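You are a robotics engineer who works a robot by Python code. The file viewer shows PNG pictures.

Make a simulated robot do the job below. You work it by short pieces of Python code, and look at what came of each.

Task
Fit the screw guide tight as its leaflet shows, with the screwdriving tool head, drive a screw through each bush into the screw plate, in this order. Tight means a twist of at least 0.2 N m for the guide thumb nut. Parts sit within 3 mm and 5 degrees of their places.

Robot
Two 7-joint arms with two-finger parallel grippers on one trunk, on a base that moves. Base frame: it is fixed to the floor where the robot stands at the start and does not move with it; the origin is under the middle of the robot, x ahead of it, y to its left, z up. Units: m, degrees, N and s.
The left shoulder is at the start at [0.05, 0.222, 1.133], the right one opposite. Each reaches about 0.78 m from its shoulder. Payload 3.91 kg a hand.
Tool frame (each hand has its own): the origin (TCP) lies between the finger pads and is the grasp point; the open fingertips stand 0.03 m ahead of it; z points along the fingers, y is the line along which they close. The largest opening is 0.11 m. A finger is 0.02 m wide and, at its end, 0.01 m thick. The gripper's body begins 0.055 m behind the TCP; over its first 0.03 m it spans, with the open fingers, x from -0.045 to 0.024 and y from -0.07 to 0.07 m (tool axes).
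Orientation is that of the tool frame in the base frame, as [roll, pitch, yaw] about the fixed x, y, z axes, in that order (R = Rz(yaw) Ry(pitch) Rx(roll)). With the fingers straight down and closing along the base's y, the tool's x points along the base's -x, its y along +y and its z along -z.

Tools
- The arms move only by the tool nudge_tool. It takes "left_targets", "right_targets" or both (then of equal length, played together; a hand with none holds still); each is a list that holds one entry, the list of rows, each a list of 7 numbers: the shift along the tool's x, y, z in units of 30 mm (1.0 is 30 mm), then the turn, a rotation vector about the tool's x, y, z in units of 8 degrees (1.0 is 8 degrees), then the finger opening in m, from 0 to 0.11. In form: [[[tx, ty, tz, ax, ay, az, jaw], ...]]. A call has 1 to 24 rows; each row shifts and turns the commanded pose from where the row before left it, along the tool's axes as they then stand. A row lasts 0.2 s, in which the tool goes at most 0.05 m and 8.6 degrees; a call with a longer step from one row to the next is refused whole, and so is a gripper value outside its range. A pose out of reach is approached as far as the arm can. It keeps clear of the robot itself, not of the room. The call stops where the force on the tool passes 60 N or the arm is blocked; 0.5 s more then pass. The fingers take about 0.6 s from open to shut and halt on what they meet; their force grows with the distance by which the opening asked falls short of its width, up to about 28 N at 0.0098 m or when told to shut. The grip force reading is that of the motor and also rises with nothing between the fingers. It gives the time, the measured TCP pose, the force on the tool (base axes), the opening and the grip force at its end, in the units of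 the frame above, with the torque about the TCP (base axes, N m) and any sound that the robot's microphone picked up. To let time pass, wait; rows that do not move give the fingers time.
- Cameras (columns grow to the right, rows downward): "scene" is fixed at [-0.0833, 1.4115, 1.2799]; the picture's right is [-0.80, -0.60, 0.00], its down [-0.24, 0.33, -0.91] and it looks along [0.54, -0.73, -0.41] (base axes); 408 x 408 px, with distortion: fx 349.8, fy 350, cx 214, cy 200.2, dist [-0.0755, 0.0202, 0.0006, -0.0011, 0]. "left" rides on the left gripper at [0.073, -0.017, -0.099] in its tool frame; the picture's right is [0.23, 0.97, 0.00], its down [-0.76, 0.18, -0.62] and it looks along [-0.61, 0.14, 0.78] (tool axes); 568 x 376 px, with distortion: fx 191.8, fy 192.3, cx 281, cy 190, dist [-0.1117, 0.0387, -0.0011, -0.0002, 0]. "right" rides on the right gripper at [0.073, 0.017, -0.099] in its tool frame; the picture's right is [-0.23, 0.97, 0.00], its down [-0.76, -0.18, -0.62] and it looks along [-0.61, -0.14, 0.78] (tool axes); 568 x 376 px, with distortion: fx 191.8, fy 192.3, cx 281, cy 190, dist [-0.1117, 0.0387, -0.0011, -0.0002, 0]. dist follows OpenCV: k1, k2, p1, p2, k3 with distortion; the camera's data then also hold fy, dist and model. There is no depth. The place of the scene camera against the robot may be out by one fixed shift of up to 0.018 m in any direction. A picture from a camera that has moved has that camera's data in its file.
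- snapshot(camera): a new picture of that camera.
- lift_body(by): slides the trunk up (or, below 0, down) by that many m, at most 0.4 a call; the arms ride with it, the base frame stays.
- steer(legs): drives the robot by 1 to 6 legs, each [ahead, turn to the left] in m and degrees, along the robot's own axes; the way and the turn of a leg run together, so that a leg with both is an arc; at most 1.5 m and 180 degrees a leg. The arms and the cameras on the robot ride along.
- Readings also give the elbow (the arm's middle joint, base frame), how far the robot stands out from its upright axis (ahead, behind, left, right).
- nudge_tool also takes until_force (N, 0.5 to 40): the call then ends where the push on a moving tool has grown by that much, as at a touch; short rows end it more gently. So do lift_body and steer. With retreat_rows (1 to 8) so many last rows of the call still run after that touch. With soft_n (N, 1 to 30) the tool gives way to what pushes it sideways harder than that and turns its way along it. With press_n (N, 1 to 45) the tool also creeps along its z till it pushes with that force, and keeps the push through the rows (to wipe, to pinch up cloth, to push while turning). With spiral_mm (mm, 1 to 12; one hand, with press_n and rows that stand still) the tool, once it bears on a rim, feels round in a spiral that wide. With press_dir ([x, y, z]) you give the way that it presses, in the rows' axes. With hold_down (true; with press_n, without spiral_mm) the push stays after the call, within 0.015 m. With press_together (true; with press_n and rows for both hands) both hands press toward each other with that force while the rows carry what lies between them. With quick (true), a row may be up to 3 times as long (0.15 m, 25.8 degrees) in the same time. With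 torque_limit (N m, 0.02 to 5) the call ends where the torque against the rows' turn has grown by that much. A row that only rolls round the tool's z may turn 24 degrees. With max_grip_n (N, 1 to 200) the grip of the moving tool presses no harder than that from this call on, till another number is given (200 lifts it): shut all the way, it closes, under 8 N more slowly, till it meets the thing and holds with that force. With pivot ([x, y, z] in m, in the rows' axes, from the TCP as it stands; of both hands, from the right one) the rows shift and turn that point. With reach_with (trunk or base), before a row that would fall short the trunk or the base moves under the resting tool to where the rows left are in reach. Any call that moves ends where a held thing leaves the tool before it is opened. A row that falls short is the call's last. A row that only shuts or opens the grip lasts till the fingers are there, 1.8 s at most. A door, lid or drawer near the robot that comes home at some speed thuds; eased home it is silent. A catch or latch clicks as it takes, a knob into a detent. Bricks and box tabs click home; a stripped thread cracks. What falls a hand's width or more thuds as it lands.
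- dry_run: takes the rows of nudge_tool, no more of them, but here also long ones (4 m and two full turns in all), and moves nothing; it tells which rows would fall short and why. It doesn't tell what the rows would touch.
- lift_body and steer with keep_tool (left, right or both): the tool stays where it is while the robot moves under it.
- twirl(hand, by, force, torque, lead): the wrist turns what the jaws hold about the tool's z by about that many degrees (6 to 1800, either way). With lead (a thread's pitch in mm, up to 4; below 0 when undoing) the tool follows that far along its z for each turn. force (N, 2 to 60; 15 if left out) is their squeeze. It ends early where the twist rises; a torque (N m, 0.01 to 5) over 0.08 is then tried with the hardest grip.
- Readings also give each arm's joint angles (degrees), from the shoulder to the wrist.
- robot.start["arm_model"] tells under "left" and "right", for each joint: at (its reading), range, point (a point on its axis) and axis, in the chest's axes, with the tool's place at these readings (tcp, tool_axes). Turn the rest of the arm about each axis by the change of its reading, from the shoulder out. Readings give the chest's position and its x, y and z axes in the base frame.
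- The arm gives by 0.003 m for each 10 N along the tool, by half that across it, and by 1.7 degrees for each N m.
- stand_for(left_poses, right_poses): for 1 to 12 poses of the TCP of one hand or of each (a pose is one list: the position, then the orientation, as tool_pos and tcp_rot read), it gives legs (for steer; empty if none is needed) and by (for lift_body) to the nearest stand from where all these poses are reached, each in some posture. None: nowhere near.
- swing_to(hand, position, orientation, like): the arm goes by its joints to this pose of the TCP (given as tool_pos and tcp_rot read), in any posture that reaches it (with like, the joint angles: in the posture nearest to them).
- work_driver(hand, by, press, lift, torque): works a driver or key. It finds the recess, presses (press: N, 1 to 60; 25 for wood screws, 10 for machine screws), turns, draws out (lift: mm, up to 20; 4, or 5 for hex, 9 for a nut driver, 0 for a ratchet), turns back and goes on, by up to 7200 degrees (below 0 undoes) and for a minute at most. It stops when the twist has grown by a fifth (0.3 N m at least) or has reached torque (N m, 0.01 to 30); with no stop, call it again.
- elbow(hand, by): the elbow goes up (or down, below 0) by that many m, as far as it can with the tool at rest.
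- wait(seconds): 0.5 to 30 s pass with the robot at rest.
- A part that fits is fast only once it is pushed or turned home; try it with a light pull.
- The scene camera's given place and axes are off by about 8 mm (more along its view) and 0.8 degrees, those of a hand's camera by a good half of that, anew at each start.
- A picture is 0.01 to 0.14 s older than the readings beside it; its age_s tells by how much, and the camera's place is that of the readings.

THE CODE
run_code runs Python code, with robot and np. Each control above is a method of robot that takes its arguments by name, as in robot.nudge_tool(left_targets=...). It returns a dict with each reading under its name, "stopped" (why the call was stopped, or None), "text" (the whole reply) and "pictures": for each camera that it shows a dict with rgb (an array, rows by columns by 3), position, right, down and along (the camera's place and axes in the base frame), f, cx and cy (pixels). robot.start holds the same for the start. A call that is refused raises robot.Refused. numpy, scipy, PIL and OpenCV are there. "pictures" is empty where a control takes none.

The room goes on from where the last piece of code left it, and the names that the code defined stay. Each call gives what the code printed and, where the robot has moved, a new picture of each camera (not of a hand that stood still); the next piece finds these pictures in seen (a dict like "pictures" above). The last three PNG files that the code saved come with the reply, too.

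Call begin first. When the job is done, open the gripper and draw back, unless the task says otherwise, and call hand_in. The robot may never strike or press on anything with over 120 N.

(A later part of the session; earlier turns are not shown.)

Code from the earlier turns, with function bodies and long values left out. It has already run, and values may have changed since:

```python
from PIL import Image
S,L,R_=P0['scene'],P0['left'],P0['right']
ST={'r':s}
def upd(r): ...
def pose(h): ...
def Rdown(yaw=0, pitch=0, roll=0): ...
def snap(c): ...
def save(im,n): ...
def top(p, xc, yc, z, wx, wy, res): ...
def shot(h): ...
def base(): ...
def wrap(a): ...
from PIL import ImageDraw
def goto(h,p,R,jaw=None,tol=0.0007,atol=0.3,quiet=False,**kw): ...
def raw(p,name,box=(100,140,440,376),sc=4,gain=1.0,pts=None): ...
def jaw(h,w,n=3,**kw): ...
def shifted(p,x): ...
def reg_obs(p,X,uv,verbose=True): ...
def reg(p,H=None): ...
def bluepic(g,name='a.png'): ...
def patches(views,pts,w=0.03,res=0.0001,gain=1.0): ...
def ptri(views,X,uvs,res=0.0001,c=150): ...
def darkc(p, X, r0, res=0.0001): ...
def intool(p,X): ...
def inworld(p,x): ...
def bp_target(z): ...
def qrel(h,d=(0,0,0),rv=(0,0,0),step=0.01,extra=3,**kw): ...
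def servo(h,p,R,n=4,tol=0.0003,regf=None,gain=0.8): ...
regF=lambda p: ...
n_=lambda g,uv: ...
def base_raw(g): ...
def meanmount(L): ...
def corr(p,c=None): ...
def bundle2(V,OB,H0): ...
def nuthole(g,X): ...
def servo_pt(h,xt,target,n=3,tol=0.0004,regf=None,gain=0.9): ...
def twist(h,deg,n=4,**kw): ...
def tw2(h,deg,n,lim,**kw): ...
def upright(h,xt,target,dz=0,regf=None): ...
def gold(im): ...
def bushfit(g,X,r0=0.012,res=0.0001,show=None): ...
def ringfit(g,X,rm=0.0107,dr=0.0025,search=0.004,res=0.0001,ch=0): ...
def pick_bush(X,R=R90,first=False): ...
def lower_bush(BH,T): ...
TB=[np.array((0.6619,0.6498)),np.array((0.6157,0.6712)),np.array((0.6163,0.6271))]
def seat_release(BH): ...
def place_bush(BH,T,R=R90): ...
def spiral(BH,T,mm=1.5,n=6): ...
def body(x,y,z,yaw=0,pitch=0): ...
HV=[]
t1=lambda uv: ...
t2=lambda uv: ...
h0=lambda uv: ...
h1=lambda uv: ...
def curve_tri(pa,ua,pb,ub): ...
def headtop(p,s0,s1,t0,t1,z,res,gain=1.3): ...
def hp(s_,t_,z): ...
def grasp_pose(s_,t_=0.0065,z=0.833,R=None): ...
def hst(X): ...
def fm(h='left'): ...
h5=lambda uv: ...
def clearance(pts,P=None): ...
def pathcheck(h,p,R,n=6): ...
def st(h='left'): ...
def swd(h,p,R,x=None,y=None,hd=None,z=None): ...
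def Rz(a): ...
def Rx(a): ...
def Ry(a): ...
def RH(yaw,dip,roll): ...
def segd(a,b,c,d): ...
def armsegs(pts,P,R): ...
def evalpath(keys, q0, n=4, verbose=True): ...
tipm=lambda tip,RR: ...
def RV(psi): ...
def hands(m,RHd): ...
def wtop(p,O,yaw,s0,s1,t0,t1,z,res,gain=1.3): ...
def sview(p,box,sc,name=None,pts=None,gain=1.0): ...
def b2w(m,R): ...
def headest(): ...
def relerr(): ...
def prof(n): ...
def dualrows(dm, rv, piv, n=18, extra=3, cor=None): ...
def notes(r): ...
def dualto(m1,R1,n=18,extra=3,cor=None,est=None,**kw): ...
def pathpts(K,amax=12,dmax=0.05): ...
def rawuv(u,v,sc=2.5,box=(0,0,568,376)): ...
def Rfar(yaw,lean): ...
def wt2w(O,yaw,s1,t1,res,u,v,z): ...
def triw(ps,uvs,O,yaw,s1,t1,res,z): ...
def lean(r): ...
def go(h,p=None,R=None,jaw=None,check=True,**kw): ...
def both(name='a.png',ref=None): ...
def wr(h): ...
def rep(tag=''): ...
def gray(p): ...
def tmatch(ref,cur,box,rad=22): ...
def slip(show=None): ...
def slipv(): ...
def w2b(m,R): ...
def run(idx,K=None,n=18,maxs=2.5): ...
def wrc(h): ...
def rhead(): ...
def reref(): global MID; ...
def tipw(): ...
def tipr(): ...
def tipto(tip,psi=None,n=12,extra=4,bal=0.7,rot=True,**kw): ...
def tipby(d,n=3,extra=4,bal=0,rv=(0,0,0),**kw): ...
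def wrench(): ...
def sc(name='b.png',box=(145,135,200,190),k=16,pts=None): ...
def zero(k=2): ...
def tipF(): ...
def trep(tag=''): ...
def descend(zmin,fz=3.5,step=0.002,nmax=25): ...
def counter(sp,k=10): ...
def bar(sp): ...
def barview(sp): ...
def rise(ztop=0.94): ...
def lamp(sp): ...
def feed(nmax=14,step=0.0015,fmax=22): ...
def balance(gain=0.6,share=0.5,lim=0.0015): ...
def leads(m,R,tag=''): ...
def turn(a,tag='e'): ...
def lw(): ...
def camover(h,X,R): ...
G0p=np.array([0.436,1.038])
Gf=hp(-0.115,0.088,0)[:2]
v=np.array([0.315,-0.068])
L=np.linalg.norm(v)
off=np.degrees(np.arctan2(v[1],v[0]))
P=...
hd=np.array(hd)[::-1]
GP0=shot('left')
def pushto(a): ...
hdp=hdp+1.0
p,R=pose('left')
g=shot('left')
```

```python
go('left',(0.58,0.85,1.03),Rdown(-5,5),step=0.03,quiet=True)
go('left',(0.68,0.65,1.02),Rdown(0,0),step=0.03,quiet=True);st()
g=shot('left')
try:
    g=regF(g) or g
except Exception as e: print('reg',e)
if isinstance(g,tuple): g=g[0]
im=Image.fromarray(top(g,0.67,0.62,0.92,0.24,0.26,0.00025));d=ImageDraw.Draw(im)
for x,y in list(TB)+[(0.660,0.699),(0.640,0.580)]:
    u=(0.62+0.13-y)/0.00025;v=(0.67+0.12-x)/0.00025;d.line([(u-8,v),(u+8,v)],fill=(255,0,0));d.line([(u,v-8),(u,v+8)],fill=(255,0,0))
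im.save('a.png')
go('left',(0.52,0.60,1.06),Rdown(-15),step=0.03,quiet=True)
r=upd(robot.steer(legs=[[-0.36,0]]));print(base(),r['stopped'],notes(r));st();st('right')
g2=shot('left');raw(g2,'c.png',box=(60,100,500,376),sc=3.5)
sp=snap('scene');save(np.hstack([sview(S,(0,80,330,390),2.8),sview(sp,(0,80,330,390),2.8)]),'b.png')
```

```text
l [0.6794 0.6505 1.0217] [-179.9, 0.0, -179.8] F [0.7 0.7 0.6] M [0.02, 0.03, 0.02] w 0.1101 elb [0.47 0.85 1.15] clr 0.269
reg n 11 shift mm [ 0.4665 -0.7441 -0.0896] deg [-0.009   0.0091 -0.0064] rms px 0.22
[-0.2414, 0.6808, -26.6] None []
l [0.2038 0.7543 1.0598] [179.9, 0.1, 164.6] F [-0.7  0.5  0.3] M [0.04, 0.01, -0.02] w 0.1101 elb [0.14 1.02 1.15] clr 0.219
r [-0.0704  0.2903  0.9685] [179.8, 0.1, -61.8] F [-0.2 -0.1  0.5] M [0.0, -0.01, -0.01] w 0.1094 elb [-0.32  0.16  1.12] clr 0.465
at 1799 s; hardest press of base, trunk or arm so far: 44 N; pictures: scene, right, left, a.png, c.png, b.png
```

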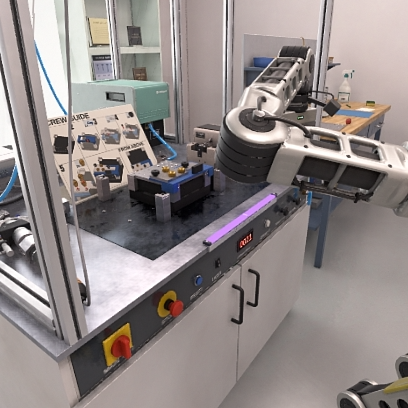

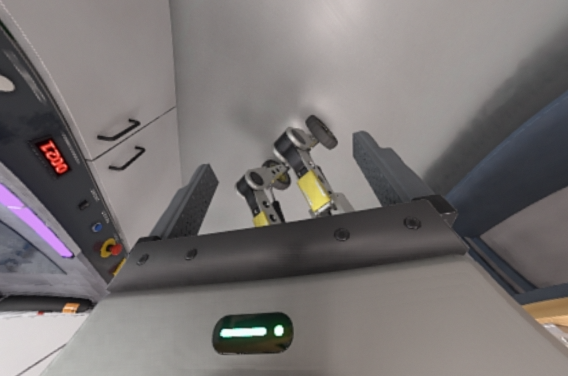

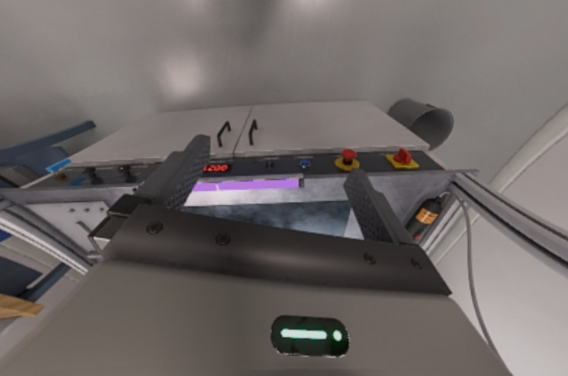

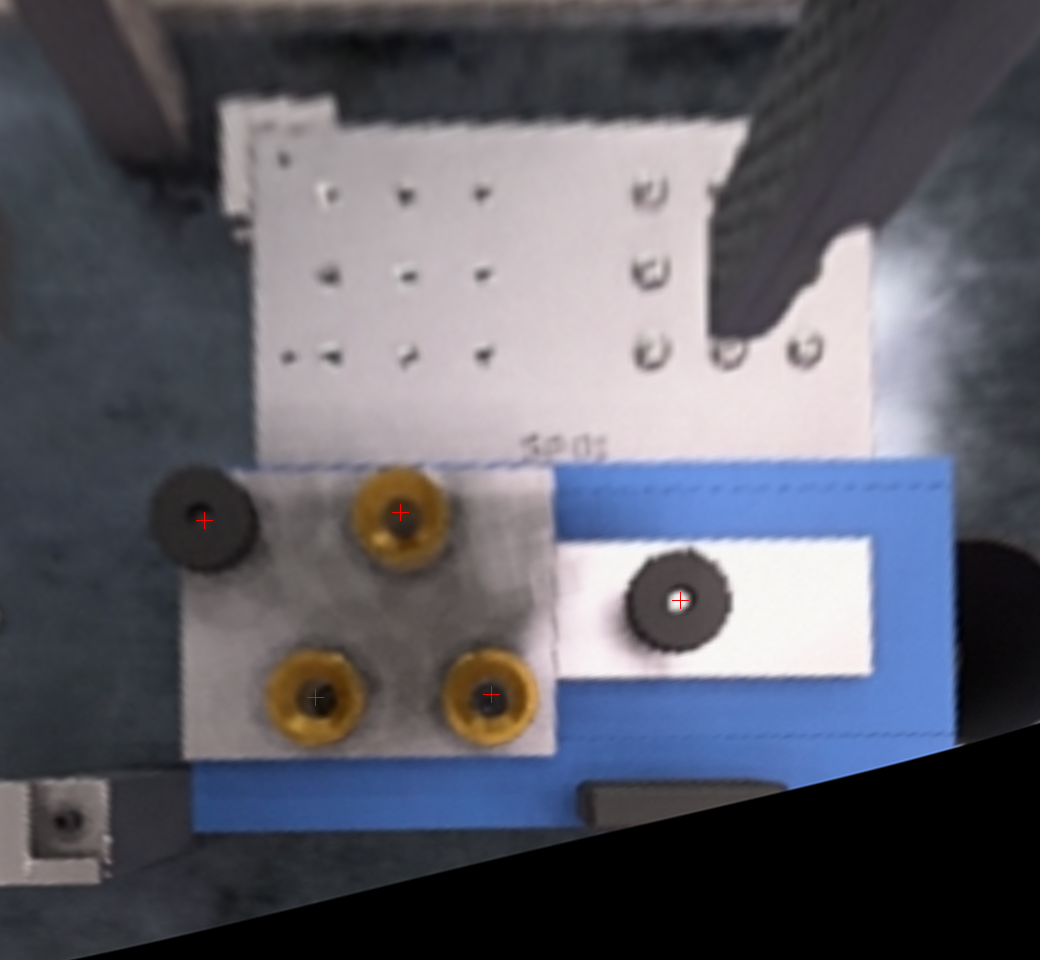

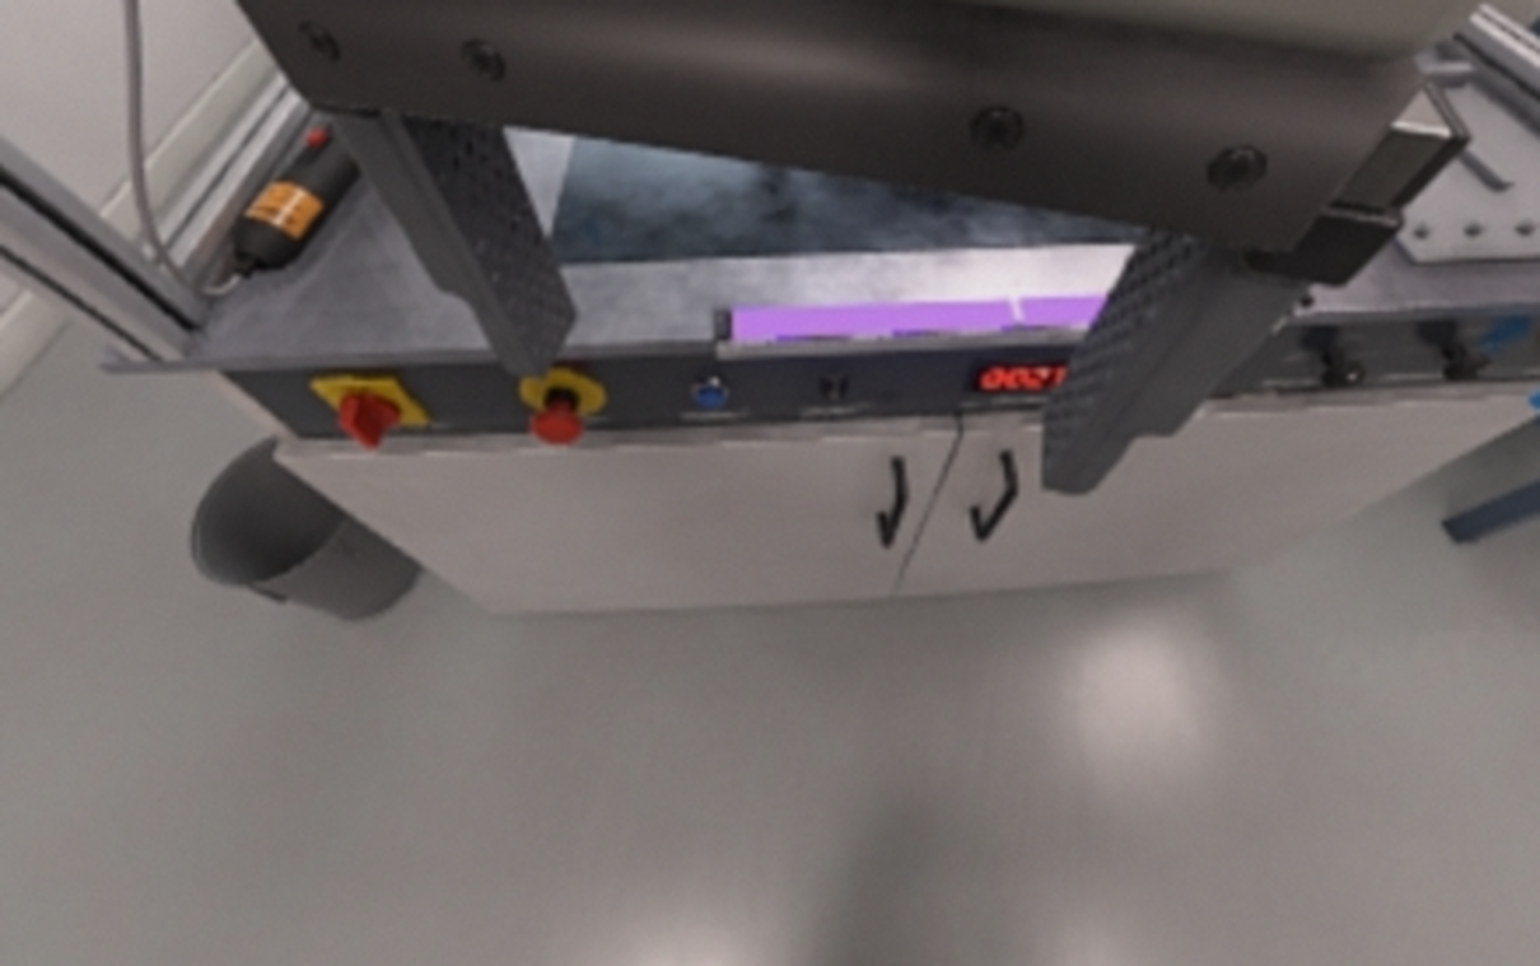

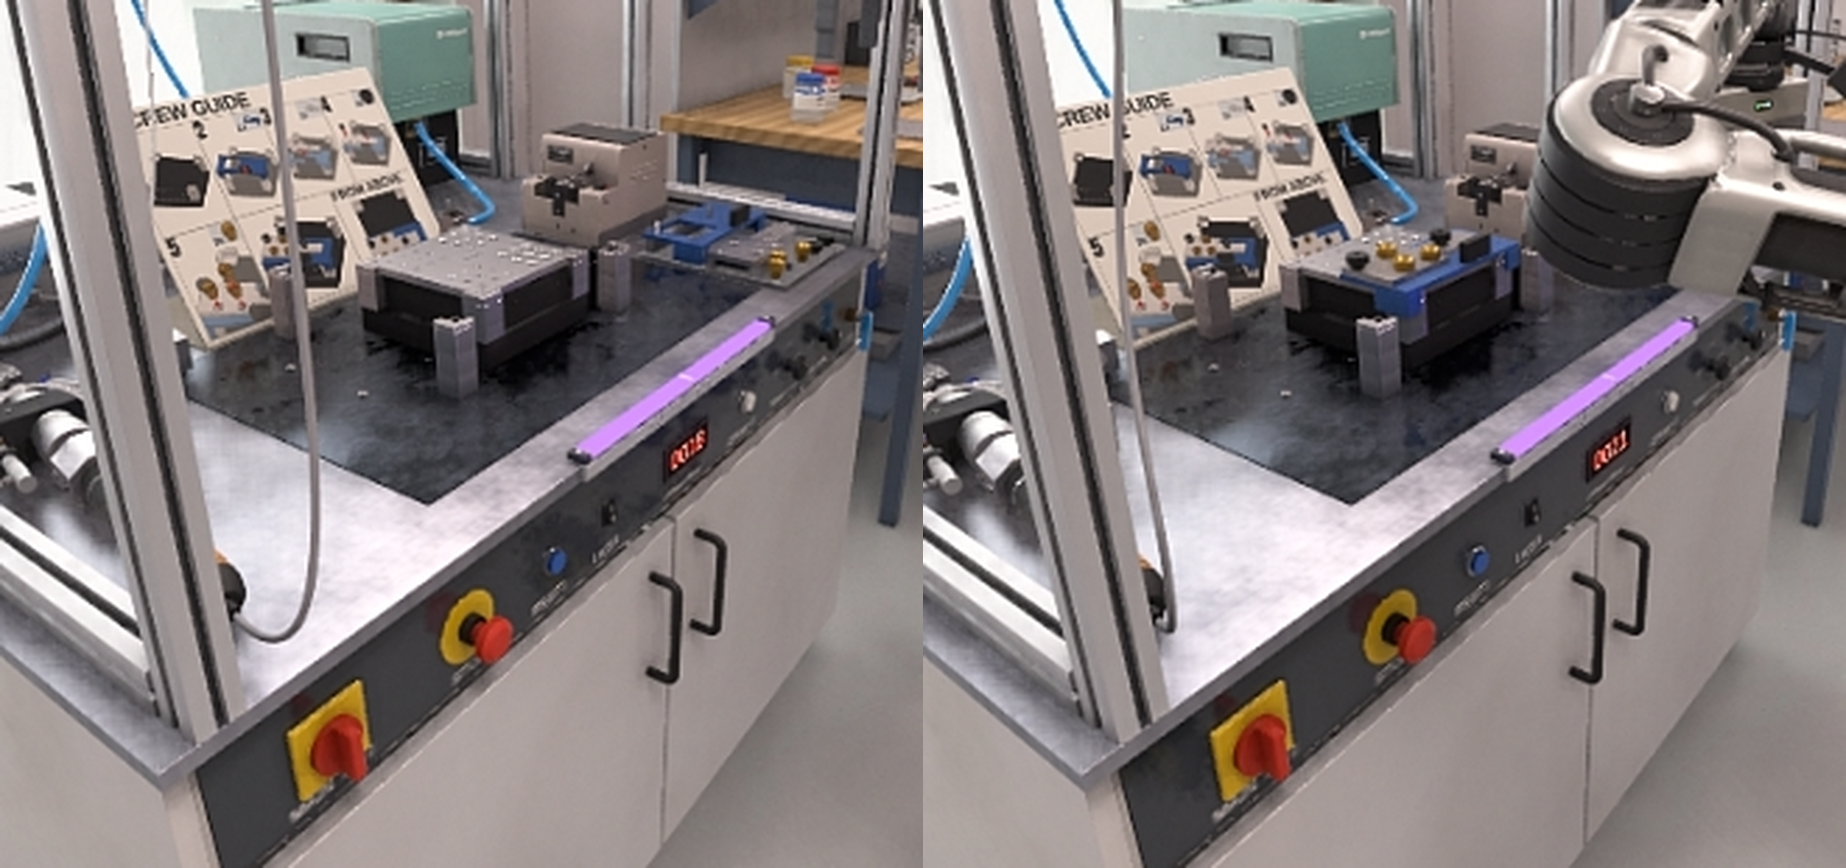

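Request:
hand_in()

```text
Handed in.
```

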